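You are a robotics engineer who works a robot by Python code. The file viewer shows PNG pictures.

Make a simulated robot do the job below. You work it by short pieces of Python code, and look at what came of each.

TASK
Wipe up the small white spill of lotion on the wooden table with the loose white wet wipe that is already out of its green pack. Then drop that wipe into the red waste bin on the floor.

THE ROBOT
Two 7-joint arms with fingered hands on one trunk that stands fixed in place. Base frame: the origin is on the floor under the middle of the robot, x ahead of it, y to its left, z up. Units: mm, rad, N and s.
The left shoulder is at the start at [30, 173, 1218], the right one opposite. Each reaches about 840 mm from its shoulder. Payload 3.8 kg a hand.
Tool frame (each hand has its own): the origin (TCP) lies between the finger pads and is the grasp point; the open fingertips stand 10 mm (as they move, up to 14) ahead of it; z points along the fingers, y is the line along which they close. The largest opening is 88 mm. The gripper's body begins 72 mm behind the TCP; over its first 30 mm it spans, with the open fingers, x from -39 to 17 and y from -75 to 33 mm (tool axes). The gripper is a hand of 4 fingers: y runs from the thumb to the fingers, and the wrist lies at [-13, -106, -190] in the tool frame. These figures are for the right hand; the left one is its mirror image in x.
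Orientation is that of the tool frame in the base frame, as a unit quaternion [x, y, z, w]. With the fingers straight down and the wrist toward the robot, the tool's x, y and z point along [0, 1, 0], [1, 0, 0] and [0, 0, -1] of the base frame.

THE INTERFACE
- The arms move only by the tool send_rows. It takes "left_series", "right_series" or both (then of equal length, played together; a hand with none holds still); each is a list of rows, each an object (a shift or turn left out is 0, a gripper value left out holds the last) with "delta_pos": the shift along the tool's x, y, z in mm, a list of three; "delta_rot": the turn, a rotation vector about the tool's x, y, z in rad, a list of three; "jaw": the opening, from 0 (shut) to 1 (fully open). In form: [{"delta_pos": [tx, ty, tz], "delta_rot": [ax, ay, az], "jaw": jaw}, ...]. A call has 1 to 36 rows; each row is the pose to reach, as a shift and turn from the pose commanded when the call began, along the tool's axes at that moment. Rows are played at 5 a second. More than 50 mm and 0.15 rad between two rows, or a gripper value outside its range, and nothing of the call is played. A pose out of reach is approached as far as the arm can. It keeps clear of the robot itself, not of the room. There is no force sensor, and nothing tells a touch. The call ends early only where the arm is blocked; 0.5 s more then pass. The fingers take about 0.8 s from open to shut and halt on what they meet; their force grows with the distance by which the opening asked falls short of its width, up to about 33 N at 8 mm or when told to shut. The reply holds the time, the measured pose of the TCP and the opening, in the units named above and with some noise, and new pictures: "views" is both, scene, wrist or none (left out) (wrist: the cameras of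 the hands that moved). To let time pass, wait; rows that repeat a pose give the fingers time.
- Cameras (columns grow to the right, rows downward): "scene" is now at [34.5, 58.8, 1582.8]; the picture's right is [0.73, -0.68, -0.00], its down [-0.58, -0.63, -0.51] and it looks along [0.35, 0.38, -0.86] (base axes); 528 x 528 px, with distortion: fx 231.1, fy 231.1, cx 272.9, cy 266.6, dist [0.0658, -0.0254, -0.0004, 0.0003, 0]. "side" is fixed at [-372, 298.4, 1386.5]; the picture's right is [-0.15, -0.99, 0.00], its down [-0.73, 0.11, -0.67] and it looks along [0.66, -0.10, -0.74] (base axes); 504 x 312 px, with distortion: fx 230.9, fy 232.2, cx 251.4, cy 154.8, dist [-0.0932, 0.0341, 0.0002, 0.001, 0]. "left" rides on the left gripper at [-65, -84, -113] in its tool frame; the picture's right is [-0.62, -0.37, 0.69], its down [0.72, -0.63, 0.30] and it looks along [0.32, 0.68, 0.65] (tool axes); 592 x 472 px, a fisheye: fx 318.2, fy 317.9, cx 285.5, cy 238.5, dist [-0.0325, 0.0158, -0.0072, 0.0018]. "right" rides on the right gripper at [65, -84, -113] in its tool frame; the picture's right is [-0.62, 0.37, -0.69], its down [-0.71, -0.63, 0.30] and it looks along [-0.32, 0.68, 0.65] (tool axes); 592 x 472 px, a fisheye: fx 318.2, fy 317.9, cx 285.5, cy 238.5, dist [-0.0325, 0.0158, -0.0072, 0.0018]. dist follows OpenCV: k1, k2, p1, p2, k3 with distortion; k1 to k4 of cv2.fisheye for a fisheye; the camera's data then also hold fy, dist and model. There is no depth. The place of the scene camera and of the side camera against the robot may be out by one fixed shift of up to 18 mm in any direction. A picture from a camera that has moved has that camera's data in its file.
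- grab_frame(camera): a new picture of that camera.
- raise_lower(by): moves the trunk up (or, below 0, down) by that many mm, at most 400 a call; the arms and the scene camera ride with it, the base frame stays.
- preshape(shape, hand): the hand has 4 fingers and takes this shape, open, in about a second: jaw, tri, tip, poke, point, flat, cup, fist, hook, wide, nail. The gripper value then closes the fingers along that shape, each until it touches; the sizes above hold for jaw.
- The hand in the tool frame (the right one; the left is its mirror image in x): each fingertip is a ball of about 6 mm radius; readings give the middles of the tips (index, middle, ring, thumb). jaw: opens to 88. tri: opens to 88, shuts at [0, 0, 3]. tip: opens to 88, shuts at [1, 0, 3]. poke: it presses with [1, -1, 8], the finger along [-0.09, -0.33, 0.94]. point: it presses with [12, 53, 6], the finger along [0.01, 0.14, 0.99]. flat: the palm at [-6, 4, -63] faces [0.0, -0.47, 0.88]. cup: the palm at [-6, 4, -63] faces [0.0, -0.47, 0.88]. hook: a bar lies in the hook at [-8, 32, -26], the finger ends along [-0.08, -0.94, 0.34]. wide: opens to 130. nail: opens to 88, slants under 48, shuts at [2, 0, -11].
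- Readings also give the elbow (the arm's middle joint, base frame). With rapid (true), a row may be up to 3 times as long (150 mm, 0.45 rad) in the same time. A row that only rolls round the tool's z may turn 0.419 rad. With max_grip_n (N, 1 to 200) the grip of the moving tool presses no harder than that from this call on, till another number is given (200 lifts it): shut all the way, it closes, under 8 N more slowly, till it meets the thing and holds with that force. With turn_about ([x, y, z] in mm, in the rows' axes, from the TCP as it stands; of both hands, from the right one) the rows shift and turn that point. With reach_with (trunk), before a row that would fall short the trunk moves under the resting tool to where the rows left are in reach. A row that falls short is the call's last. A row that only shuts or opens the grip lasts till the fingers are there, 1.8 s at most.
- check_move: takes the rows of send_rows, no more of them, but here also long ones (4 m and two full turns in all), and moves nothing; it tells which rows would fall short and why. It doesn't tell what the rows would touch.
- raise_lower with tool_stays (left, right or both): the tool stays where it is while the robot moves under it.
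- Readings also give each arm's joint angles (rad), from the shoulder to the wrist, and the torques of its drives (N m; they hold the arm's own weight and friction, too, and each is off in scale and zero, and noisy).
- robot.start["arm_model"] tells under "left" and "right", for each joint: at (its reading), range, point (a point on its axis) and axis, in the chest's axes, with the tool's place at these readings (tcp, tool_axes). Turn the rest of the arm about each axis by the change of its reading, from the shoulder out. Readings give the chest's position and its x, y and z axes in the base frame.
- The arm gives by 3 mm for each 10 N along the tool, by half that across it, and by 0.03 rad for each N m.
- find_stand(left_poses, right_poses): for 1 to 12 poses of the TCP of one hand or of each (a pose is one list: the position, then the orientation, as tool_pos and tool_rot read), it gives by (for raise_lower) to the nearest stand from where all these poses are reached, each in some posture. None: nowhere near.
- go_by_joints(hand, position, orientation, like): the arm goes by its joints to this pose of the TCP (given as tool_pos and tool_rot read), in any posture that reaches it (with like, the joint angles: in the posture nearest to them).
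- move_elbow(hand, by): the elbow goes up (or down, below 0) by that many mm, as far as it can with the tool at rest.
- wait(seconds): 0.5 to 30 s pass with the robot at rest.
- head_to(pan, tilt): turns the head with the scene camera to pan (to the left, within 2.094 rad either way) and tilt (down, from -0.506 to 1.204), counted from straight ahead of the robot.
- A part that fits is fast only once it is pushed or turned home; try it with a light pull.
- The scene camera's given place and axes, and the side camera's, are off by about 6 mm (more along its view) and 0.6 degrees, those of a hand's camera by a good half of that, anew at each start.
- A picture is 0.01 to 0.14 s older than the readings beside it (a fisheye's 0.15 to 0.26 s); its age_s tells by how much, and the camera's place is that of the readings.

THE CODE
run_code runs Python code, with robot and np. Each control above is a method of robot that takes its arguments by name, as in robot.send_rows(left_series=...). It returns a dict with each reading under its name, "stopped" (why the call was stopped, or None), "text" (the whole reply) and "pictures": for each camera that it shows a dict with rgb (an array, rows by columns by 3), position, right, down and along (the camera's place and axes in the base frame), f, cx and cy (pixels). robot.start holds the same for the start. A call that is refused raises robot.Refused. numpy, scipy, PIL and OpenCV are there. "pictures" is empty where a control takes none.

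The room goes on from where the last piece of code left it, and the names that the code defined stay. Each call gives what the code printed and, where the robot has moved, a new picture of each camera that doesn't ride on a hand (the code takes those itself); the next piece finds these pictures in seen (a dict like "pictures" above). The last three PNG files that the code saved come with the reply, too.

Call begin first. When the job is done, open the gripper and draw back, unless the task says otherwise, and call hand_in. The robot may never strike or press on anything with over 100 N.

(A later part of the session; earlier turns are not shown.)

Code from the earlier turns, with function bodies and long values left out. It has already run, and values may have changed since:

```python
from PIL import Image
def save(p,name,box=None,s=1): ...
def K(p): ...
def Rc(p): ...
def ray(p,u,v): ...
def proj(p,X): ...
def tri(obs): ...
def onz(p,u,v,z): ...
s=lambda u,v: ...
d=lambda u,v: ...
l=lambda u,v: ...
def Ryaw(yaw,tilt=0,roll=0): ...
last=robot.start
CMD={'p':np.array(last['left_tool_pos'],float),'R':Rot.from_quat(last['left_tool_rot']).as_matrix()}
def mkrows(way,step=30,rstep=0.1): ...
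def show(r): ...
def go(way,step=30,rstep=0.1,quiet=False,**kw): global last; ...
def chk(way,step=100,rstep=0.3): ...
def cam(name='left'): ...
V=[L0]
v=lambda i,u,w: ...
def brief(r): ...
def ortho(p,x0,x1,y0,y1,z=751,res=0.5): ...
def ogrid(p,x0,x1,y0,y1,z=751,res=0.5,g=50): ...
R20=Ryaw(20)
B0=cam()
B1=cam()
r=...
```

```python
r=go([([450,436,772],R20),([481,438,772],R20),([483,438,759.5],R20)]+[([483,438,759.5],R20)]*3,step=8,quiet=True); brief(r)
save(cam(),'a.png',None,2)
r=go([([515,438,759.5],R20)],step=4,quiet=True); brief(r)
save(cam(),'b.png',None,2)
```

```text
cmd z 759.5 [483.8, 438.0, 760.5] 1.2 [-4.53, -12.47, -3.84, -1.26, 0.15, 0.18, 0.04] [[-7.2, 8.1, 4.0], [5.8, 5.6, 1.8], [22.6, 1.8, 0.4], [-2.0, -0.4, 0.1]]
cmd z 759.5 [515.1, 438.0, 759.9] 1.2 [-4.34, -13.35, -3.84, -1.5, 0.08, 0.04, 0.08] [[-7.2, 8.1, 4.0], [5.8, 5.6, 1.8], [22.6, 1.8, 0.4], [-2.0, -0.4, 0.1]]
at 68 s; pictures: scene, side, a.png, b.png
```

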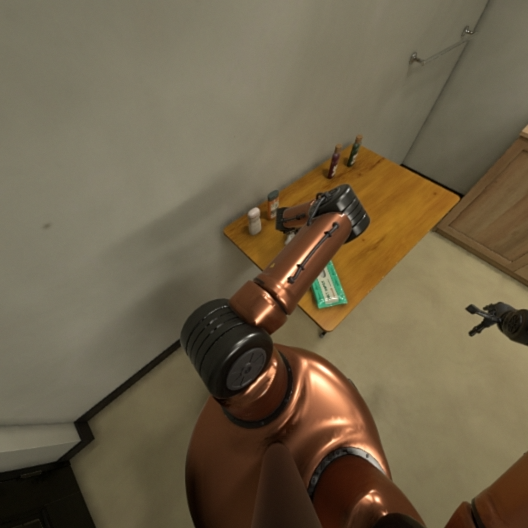

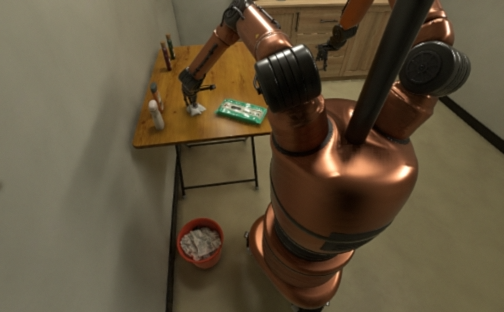

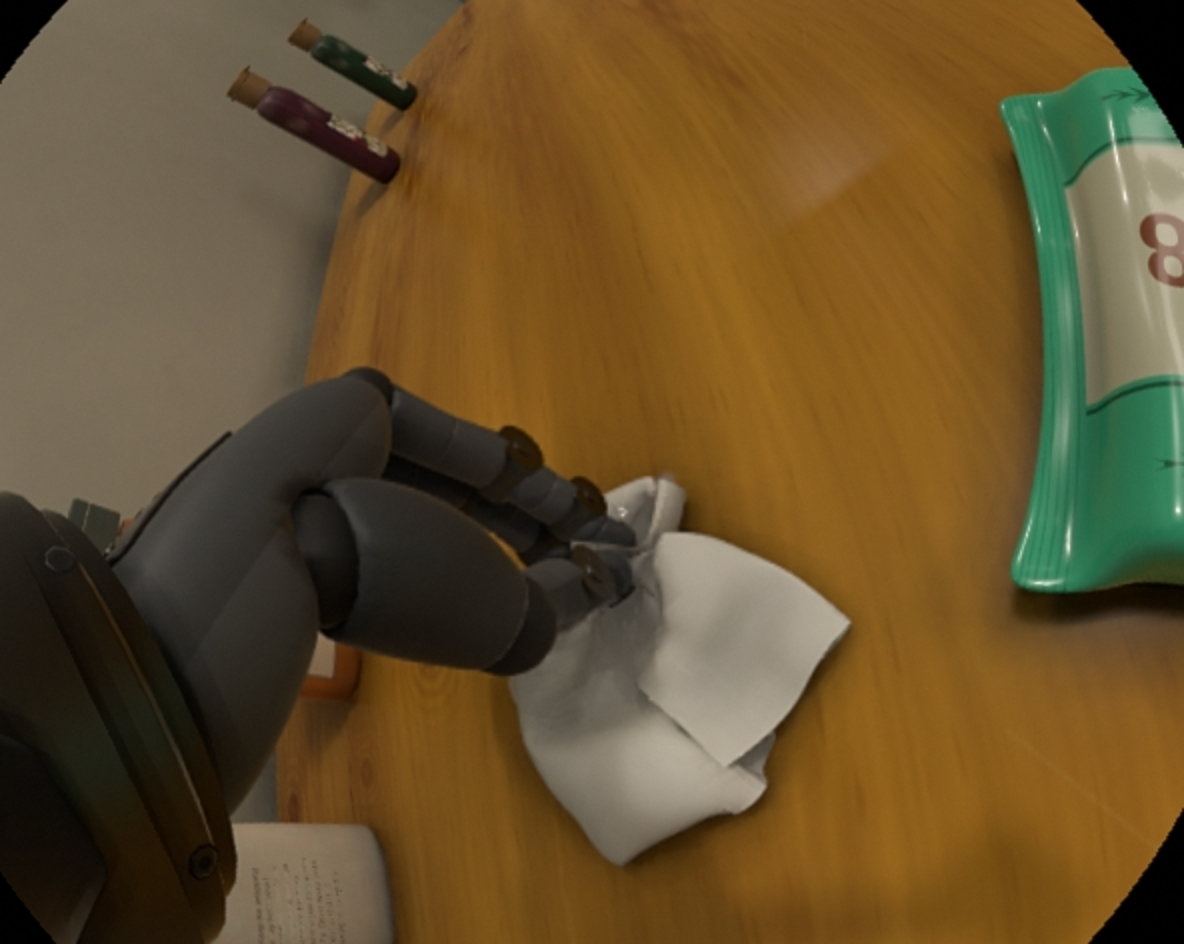

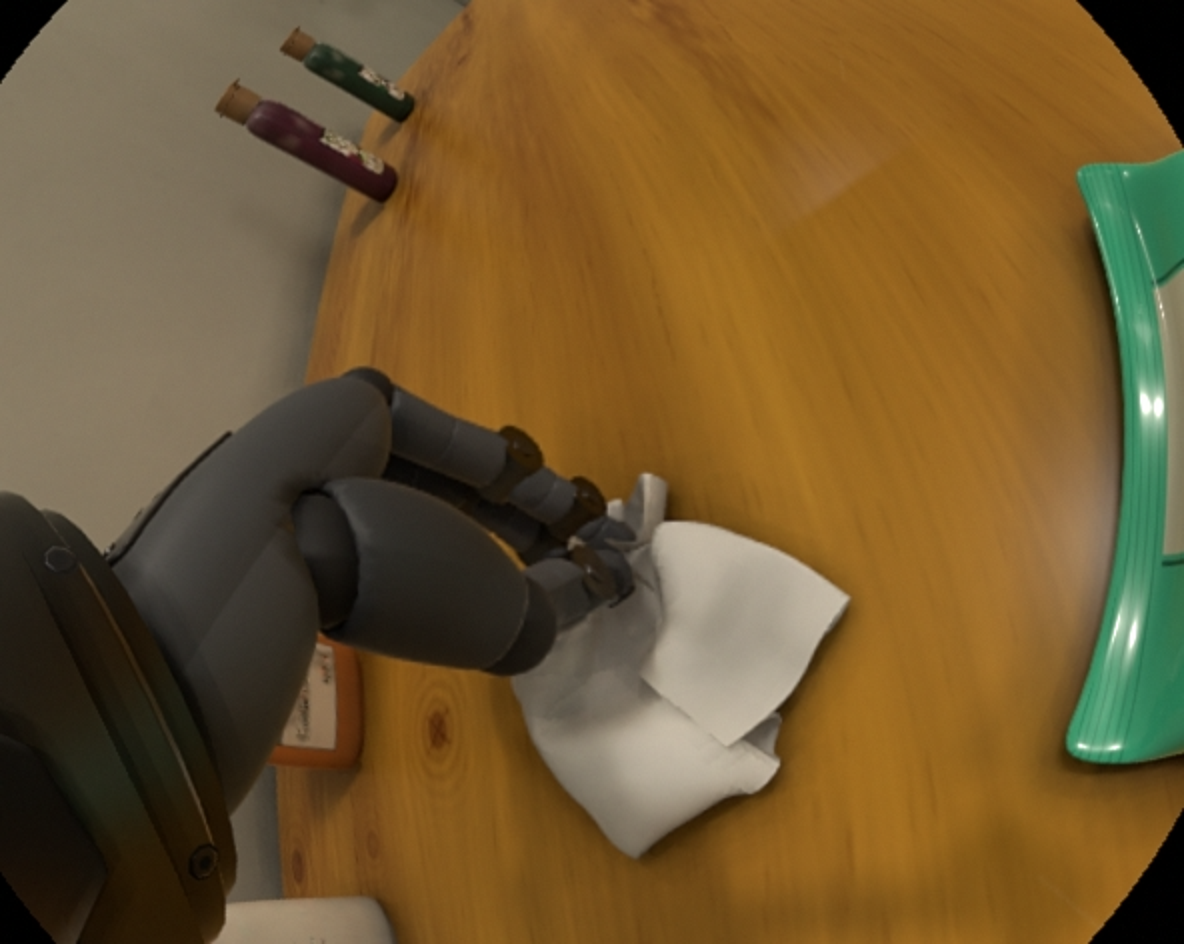

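```python
def look(tag='a'):
    p=CMD['p']
    go([([p[0],p[1],800],R20),([p[0],p[1],890],R20),([400,465,890],R20)],step=20,quiet=True)
    robot.wait(seconds=0.5); brief(last)
    B=cam(); save(B,'a.png',None,2)
    Image.fromarray(np.hstack([ogrid(q,400,600,340,540,res=0.35) for q in (V[1],B)])).save('b.png')
    return B
B2=look()
save(cam('side'),'c.png',(130,40,260,150),7)
```

```text
cmd z 890.0 [401.3, 467.1, 889.5] 0.9 [-3.7, -11.65, -4.81, -2.14, 0.27, 0.21, 0.13] [[-7.2, 8.1, 4.0], [5.8, 5.6, 1.8], [22.6, 1.8, 0.4], [-2.0, -0.4, 0.1]]
at 77 s; pictures: scene, side, a.png, b.png, c.png
```

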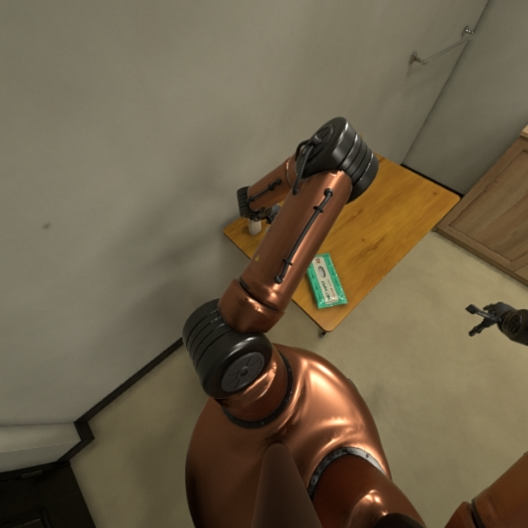

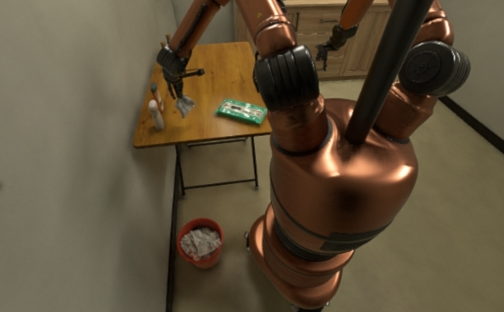

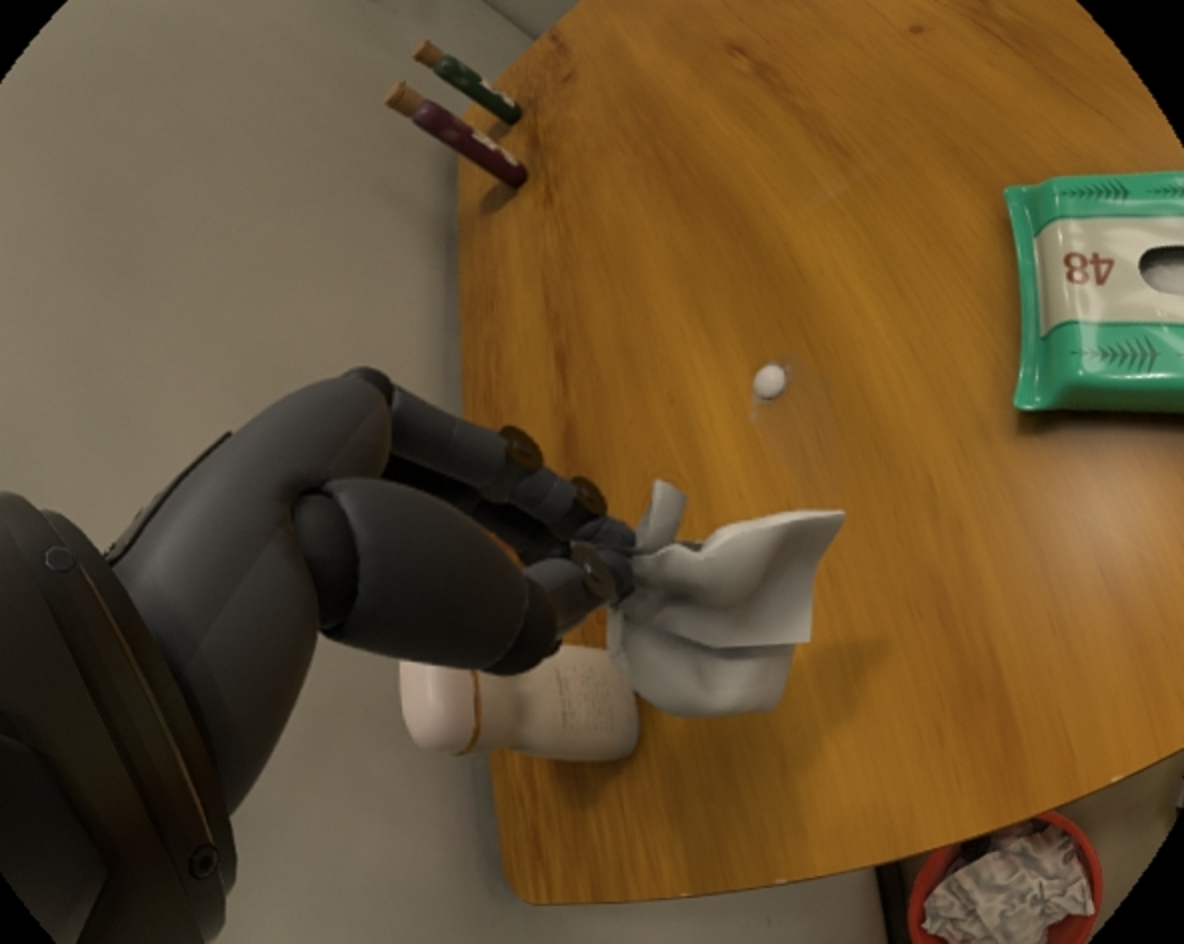

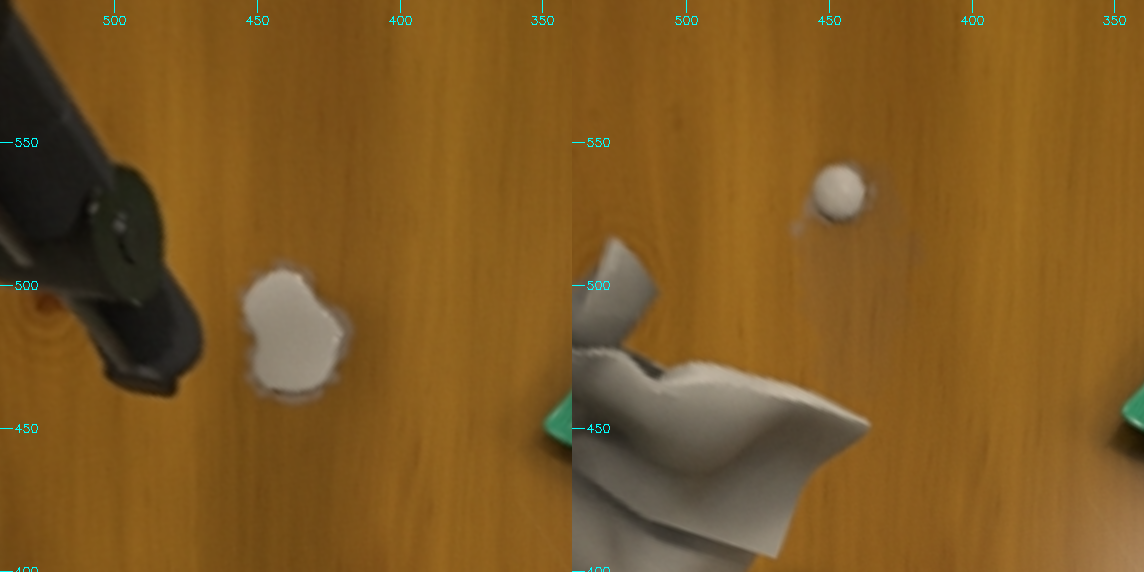

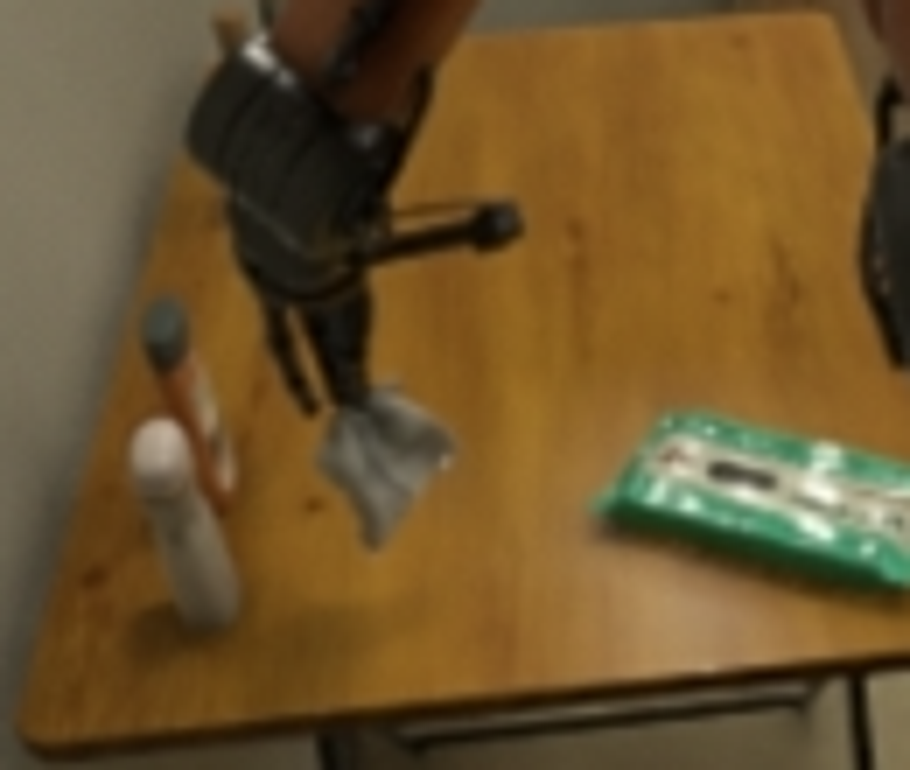

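```python
r=go([([500,446,880],R20),([510,446,840],R20),([552,446,772],R20),([552,446,760],R20)],step=14,quiet=True); brief(r)
robot.wait(seconds=1.0)
save(cam(),'a.png',None,2)
r=go([([534,446,759.5],R20)]+[([534,446,759.5],R20)]*5+[([505,443,759.5],R20)],step=3,quiet=True); brief(r)
save(cam(),'b.png',None,2)
```

```text
cmd z 760.0 [551.8, 447.1, 759.2] 0.9 [-4.1, -13.51, -3.83, -2.06, 0.19, 0.05, 0.01] [[-7.2, 8.1, 4.0], [5.8, 5.6, 1.8], [22.6, 1.8, 0.4], [-2.0, -0.4, 0.1]]
cmd z 759.5 [507.8, 442.6, 761.2] 0.9 [-3.78, -12.24, -4.06, -0.03, -0.14, -0.17, -0.06] [[-7.2, 8.1, 4.0], [5.8, 5.6, 1.8], [22.6, 1.8, 0.4], [-2.0, -0.4, 0.1]]
at 87 s; pictures: scene, side, a.png, b.png
```

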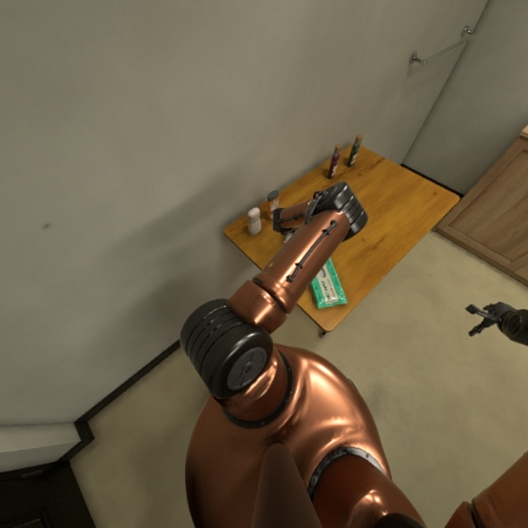

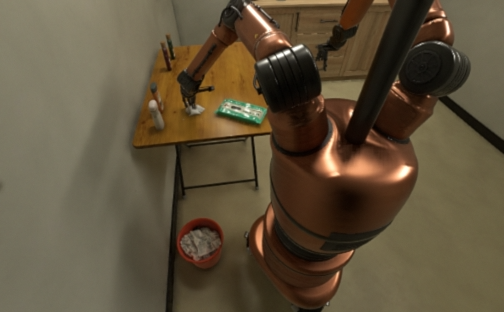

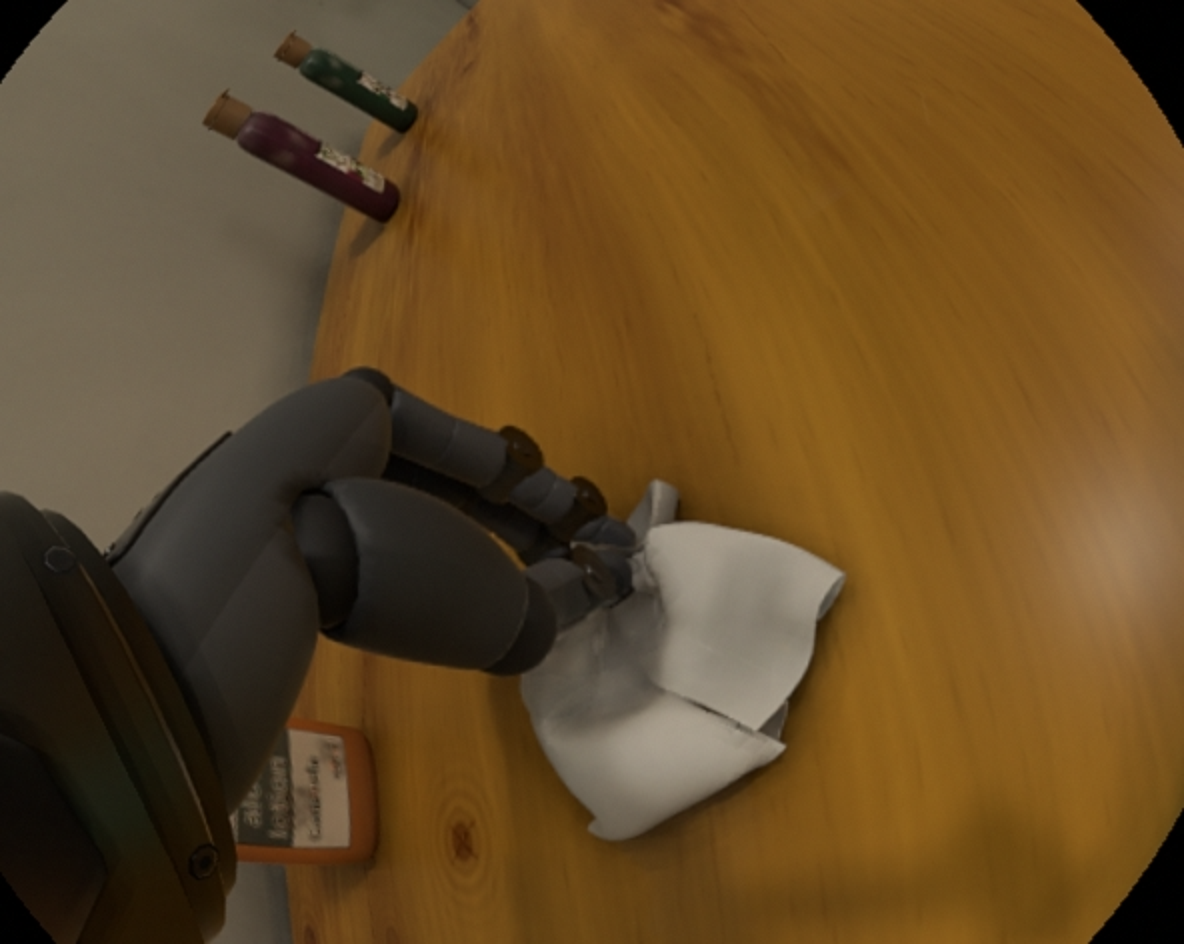

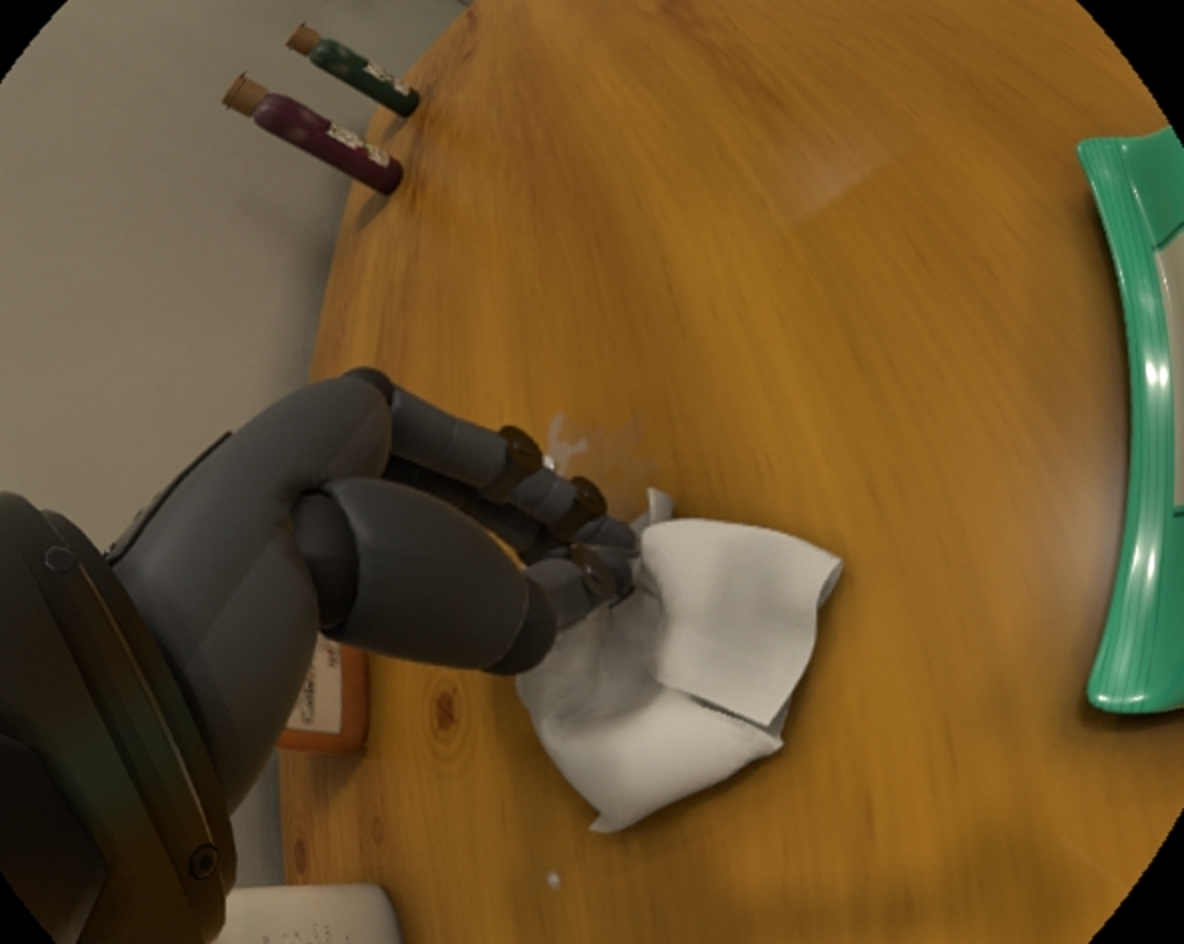

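```python
B=cam()
for o in [(553,880),(548,462),(558,420),(650,465),(630,425)]: print(o,onz(B,o[0]/2,o[1]/2,750.5))
def look(x=430,y=455,z=880,box=(380,620,350,550)):
    p=CMD['p']
    go([([p[0],p[1],800],R20),([p[0],p[1],z],R20),([x,y,z],R20)],step=18,quiet=True)
    robot.wait(seconds=0.5); brief(last)
    B=cam(); save(B,'a.png',None,2)
    Image.fromarray(ogrid(B,*box,res=0.25)).save('b.png')
    return B
B3=look()
```

```text
(553, 880) [438.988 482.707 750.5  ]
(548, 462) [563.301 463.387 750.5  ]
(558, 420) [575.962 456.72  750.5  ]
(650, 465) [541.647 427.224 750.5  ]
(630, 425) [557.366 430.566 750.5  ]
cmd z 880.0 [430.5, 455.8, 878.3] 0.9 [-3.83, -12.38, -4.99, -2.2, 0.28, 0.25, 0.14] [[-7.2, 8.1, 4.0], [5.8, 5.6, 1.8], [22.6, 1.8, 0.4], [-2.0, -0.4, 0.1]]
at 95 s; pictures: scene, side, a.png, b.png
```

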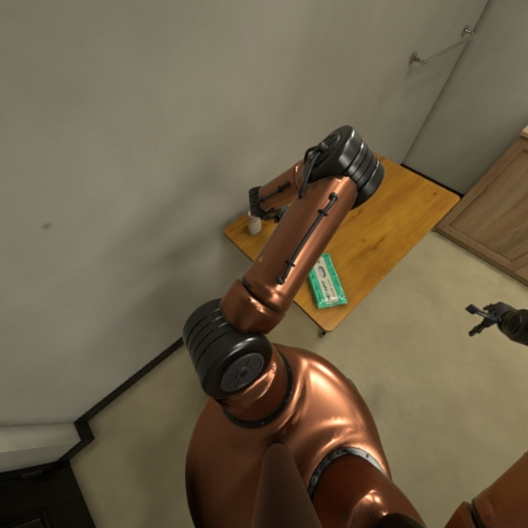

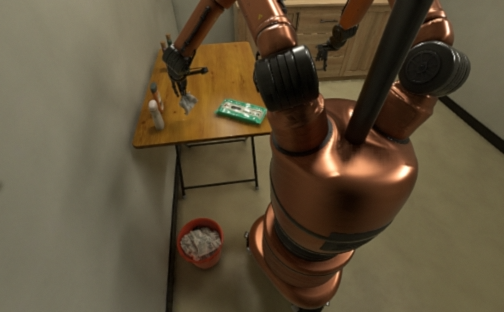

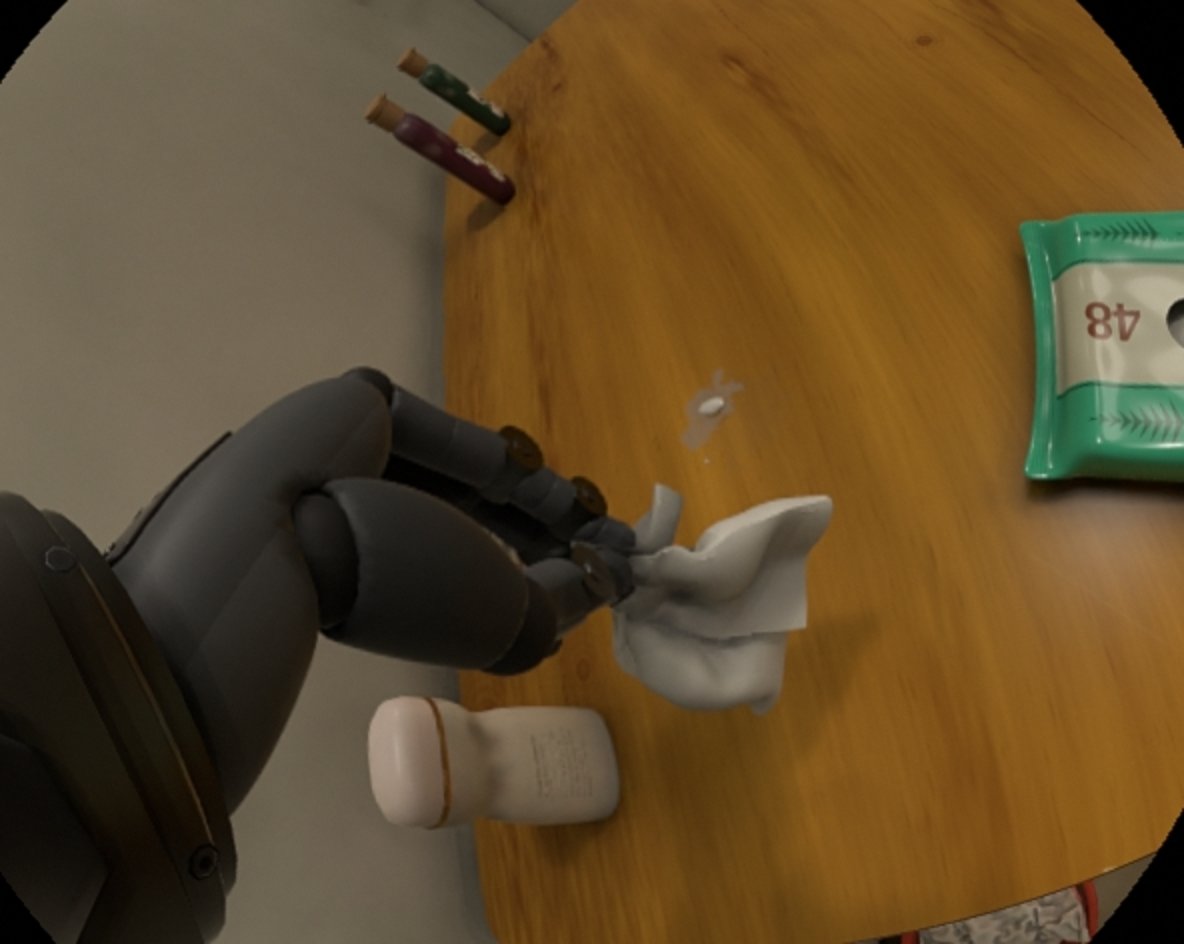

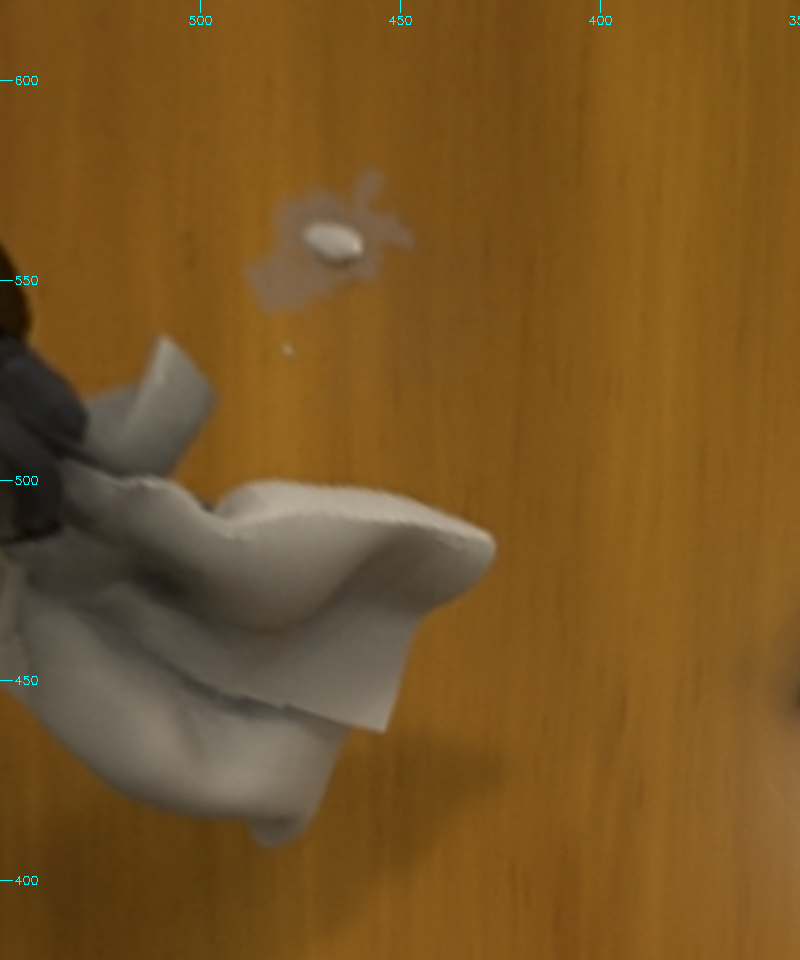

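```python
r=go([([545,462,880],R20),([560,464,840],R20),([580,468,790],R20),([580,468,768],R20),([580,468,760],R20)],step=14,quiet=True); brief(r)
robot.wait(seconds=1.0)
r=go([([560,467,759.5],R20)]+[([560,467,759.5],R20)]*4,step=3,quiet=True); brief(r)
way=[]
for i in range(1,33):
    a=i*2*np.pi/16; rad=min(16,2*i)
    way.append(([558+rad*np.cos(a),467+rad*np.sin(a),759.5],R20))
r=go(way,step=10,quiet=True); brief(r)
save(cam(),'a.png',None,2)
```

```text
cmd z 760.0 [581.2, 468.5, 760.9] 0.9 [-4.17, -14.75, -3.56, -2.45, 0.21, -0.17, 0.01] [[-7.2, 8.1, 4.0], [5.8, 5.6, 1.8], [22.6, 1.8, 0.4], [-2.0, -0.4, 0.1]]
cmd z 759.5 [562.2, 467.5, 760.9] 0.9 [-3.98, -14.02, -3.9, -1.24, -0.08, -0.09, 0.03] [[-7.2, 8.1, 4.0], [5.8, 5.6, 1.8], [22.6, 1.8, 0.4], [-2.0, -0.4, 0.1]]
cmd z 759.5 [574.9, 466.8, 760.5] 1.1 [-2.91, -13.55, -3.92, -1.7, -0.11, -0.38, 0.04] [[-7.2, 8.1, 4.0], [5.8, 5.6, 1.8], [22.6, 1.8, 0.4], [-2.0, -0.4, 0.1]]
at 110 s; pictures: scene, side, a.png
```

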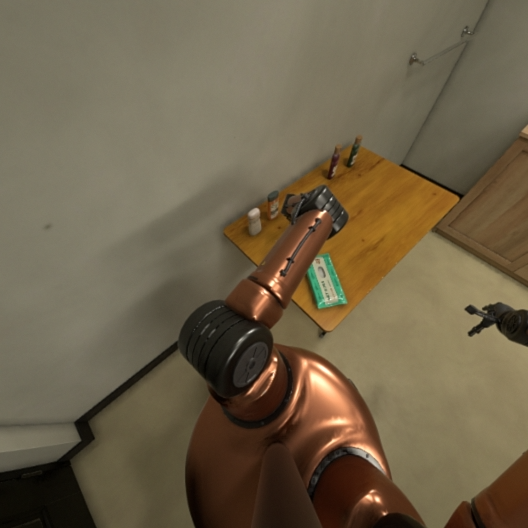

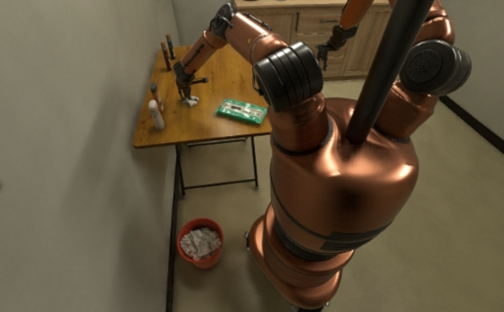

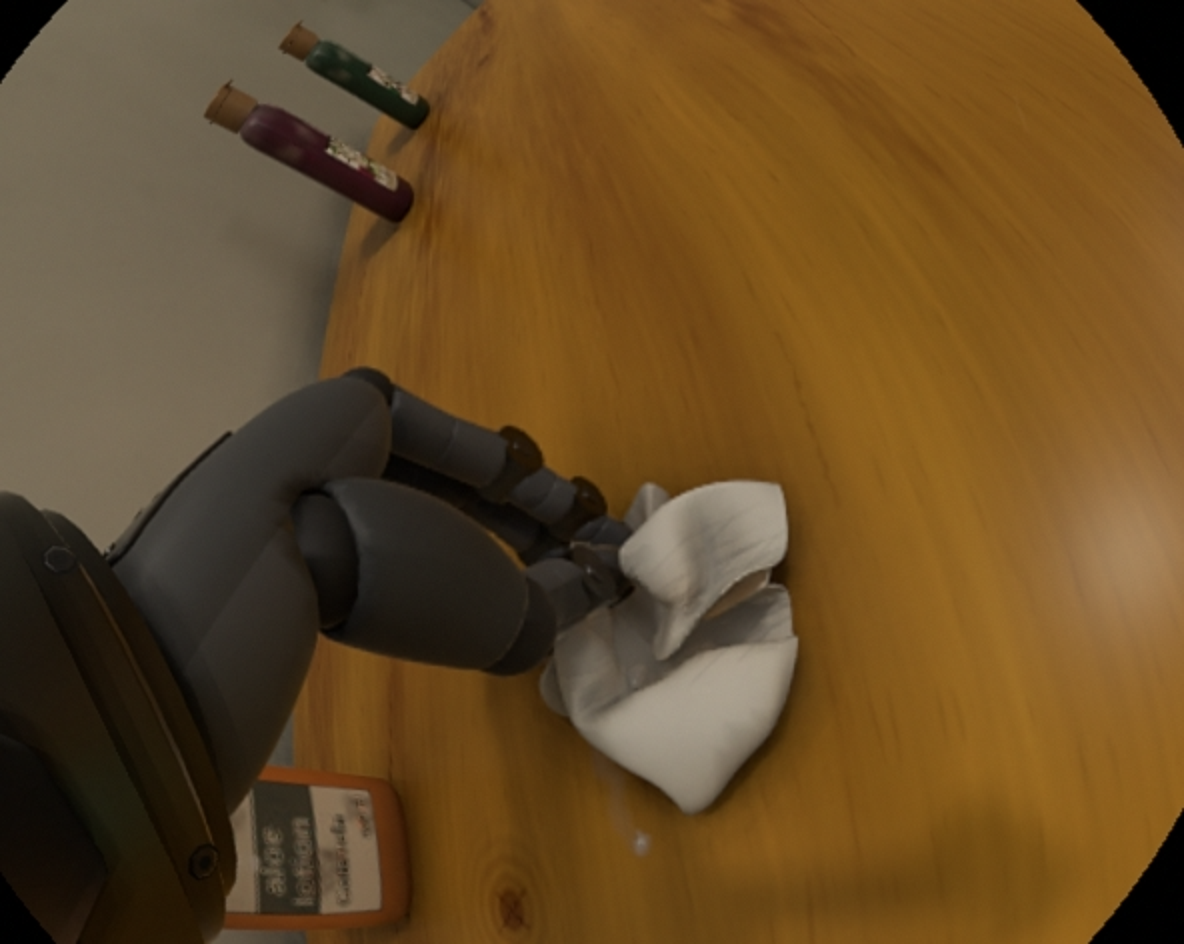

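```python
B=cam(); print(onz(B,641/2,843/2,750.5))
B4=look(420,450,885,box=(400,640,360,560))
```

```text
[514.811 473.481 750.5  ]
cmd z 885.0 [420.3, 450.6, 883.7] 1.2 [-4.34, -11.96, -4.72, -1.92, 0.26, 0.28, 0.09] [[-7.2, 8.1, 4.0], [5.8, 5.6, 1.8], [22.6, 1.8, 0.4], [-2.0, -0.4, 0.1]]
at 118 s; pictures: scene, side, a.png, b.png
```

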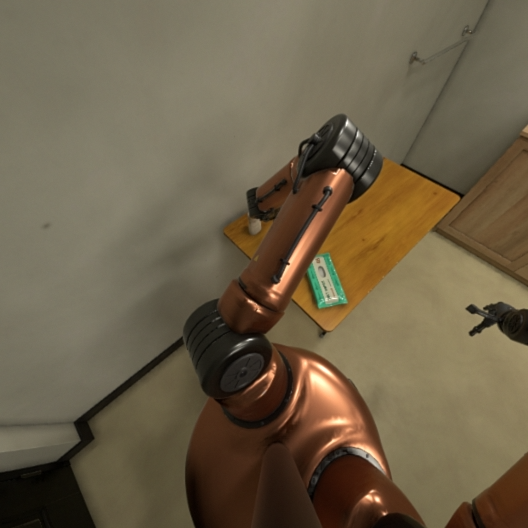

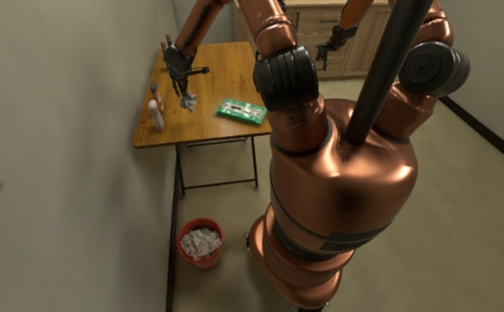

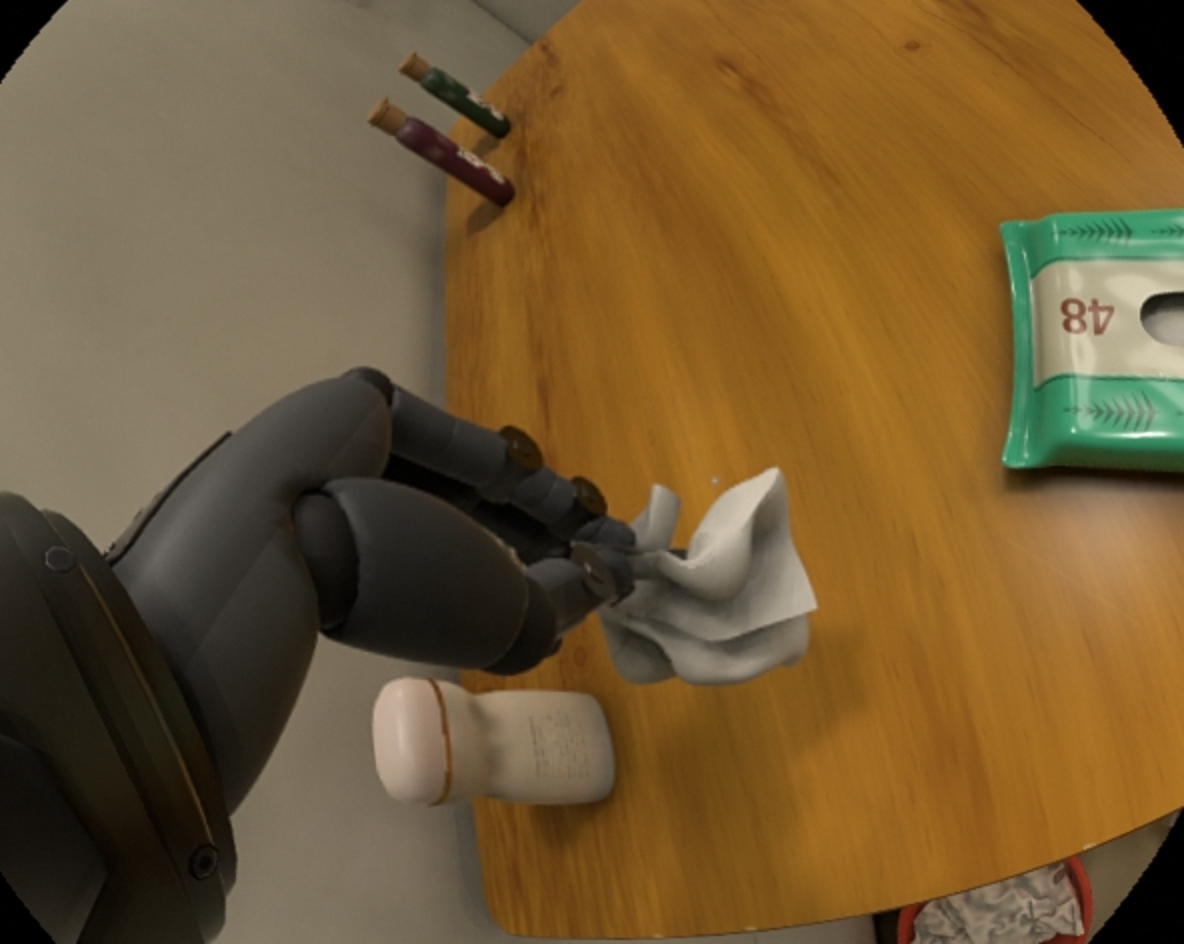

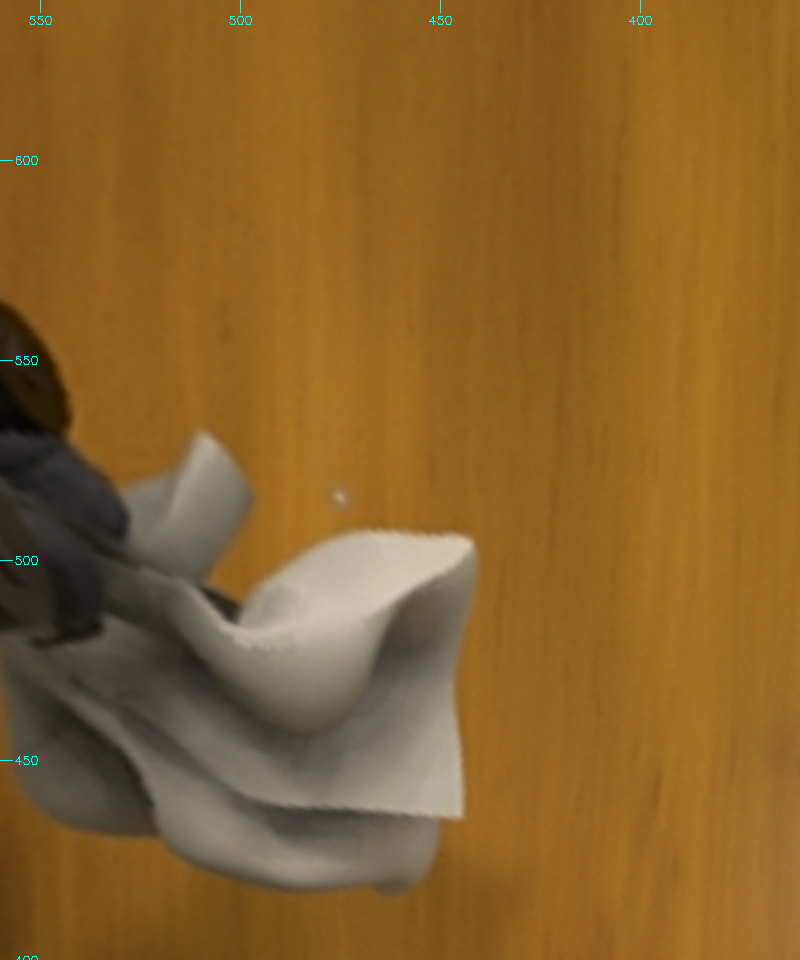

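```python
def circles(cx,cy,rmax=12,n=24,z=759.7):
    way=[]
    for i in range(1,n+1):
        a=i*2*np.pi/12; rad=min(rmax,1.5*i)
        way.append(([cx+rad*np.cos(a),cy+rad*np.sin(a),z],R20))
    way.append(([cx,cy,z],R20))
    r=go(way,step=10,quiet=True); brief(r)
r=go([([490,470,870],R20),([505,472,830],R20),([520,473,790],R20),([520,473,768],R20),([518,473,760],R20)],step=14,quiet=True); brief(r)
circles(516,473)
r=go([([516,473,775],R20),([443,481,780],R20),([443,481,768],R20),([442,481,760],R20)],step=10,quiet=True); brief(r)
save(cam(),'a.png',None,2)
circles(441,479,rmax=9)
save(cam(),'b.png',None,2)
```

```text
cmd z 760.0 [519.1, 473.1, 760.2] 1.2 [-3.81, -13.18, -3.94, -1.35, 0.11, 0.03, 0.0] [[-7.2, 8.1, 4.0], [5.8, 5.6, 1.8], [22.6, 1.8, 0.4], [-2.0, -0.4, 0.1]]
cmd z 759.7 [518.7, 473.5, 760.1] 1.2 [-3.62, -13.02, -4.03, -0.8, -0.01, -0.15, -0.03] [[-7.2, 8.1, 4.0], [5.8, 5.6, 1.8], [22.6, 1.8, 0.4], [-2.0, -0.4, 0.1]]
cmd z 760.0 [443.5, 481.4, 760.3] 1.2 [-3.57, -12.96, -4.23, -0.25, -0.09, -0.08, -0.03] [[-7.2, 8.1, 4.0], [5.8, 5.6, 1.8], [22.6, 1.8, 0.4], [-2.0, -0.4, 0.1]]
cmd z 759.7 [443.1, 480.0, 760.8] 1.2 [-2.53, -11.28, -4.14, -0.24, -0.08, -0.27, -0.04] [[-7.2, 8.1, 4.0], [5.8, 5.6, 1.8], [22.6, 1.8, 0.4], [-2.0, -0.4, 0.1]]
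at 138 s; pictures: scene, side, a.png, b.png
```

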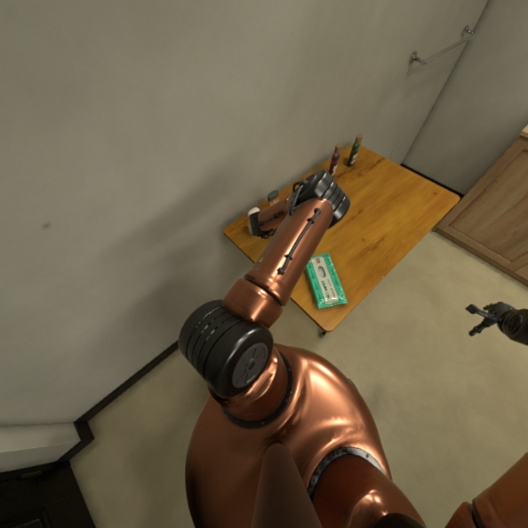

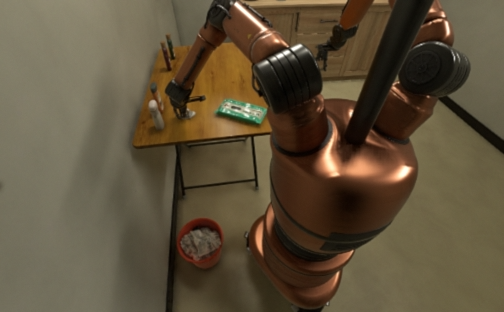

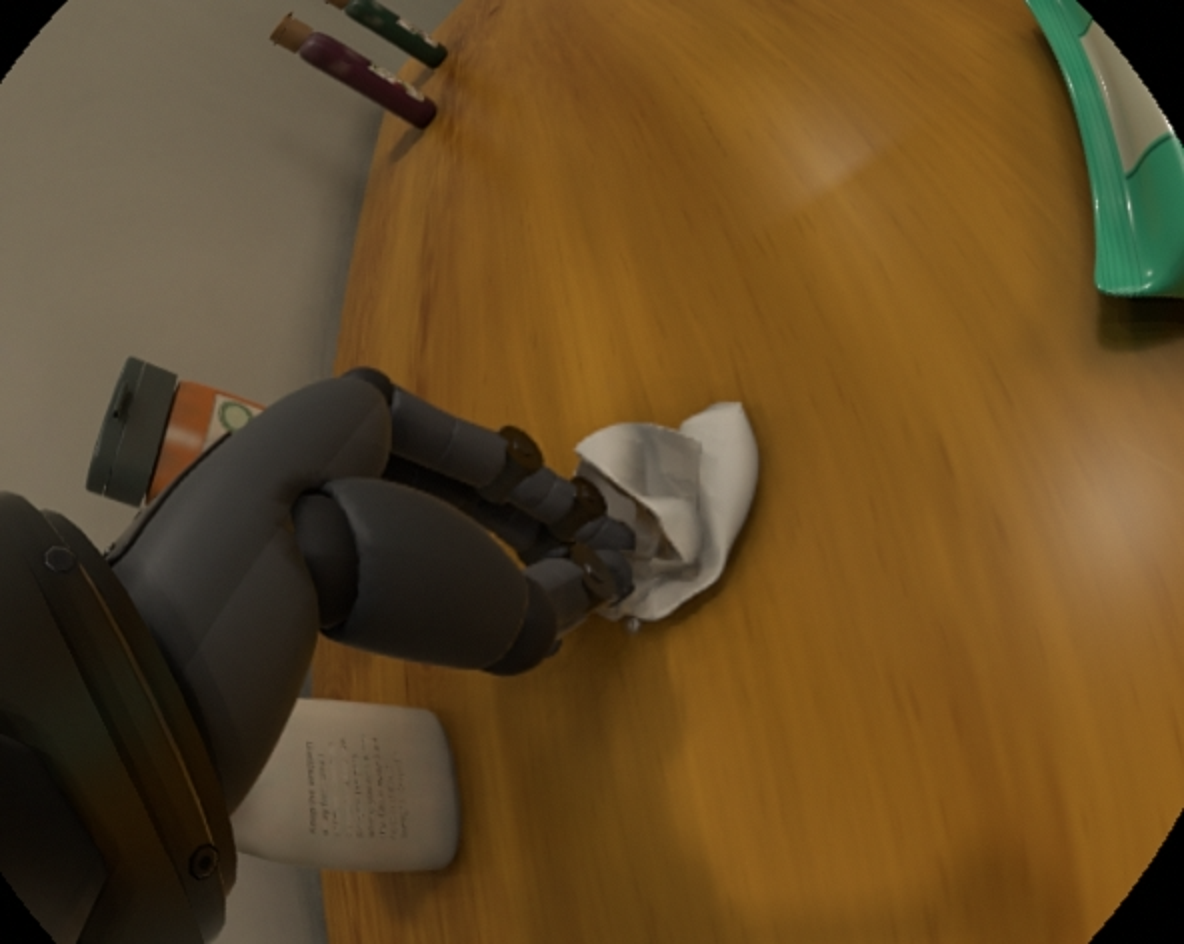

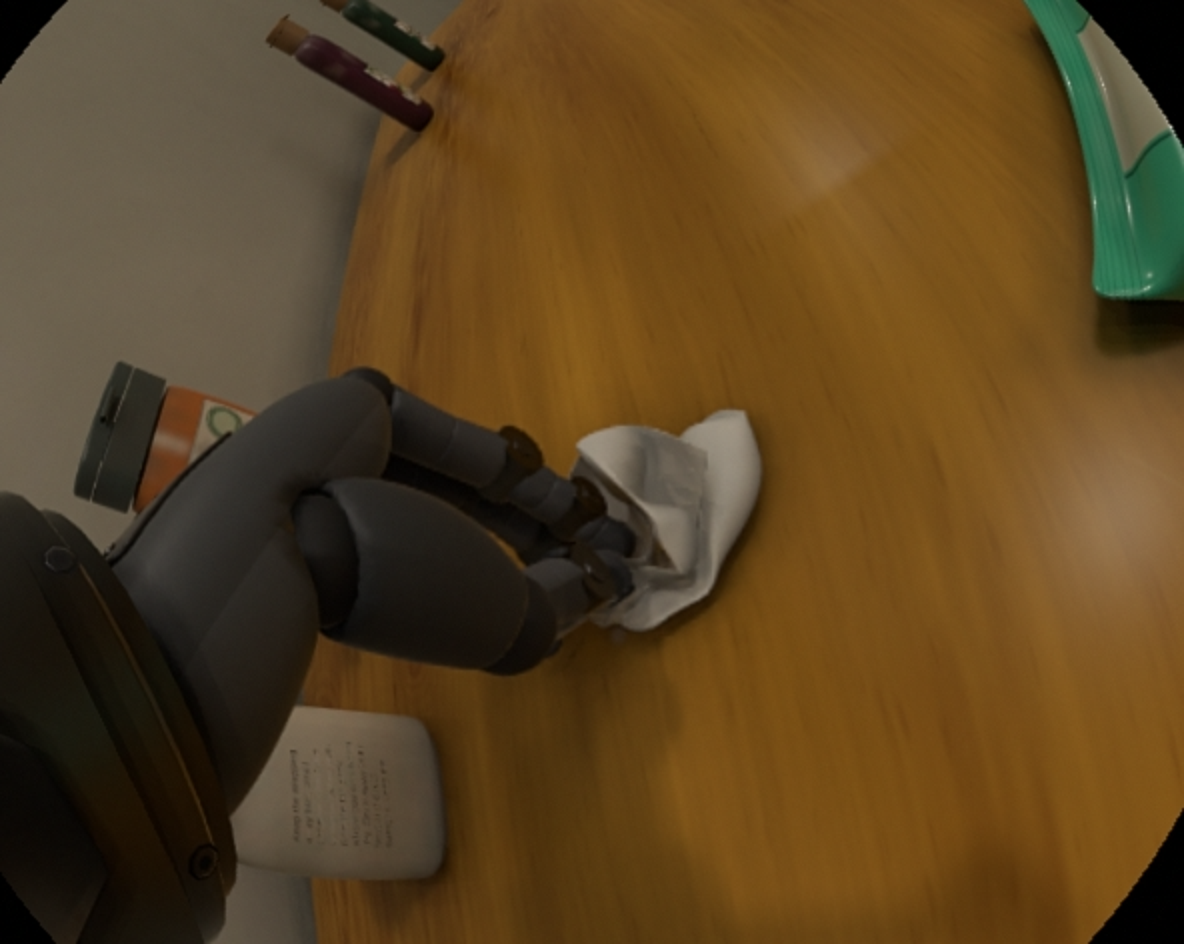

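```python
r=go([([441,479,770],R20),([420,479,770],R20),([420,479,760],R20),([412,476,759.7],R20),([445,478,759.7],R20)],step=5,quiet=True); brief(r)
save(cam(),'c.png',None,2)
r=go([([455,450,759.7],R20),([510,450,759.7],R20),([510,428,759.7],R20),([460,428,759.7],R20)],step=6,quiet=True); brief(r)
B5=look(385,440,895,box=(380,640,340,560))
```

```text
cmd z 759.7 [445.7, 478.0, 760.7] 1.2 [-4.49, -12.07, -3.27, -1.58, 0.15, 0.12, 0.07] [[-7.2, 8.1, 4.0], [5.8, 5.6, 1.8], [22.6, 1.8, 0.4], [-2.0, -0.4, 0.1]]
cmd z 759.7 [462.6, 429.3, 760.9] 1.2 [-3.3, -11.37, -4.06, -0.17, -0.02, -0.15, -0.04] [[-7.3, 9.0, 4.4], [5.8, 5.6, 1.8], [22.6, 1.8, 0.4], [-2.0, -0.4, 0.1]]
cmd z 895.0 [384.5, 440.1, 894.8] 1.2 [-3.41, -10.82, -4.49, -2.04, 0.24, 0.2, 0.14] [[-7.3, 9.0, 4.4], [5.8, 5.6, 1.8], [22.6, 1.8, 0.4], [-2.0, -0.4, 0.1]]
at 151 s; pictures: scene, side, c.png, a.png, b.png
```

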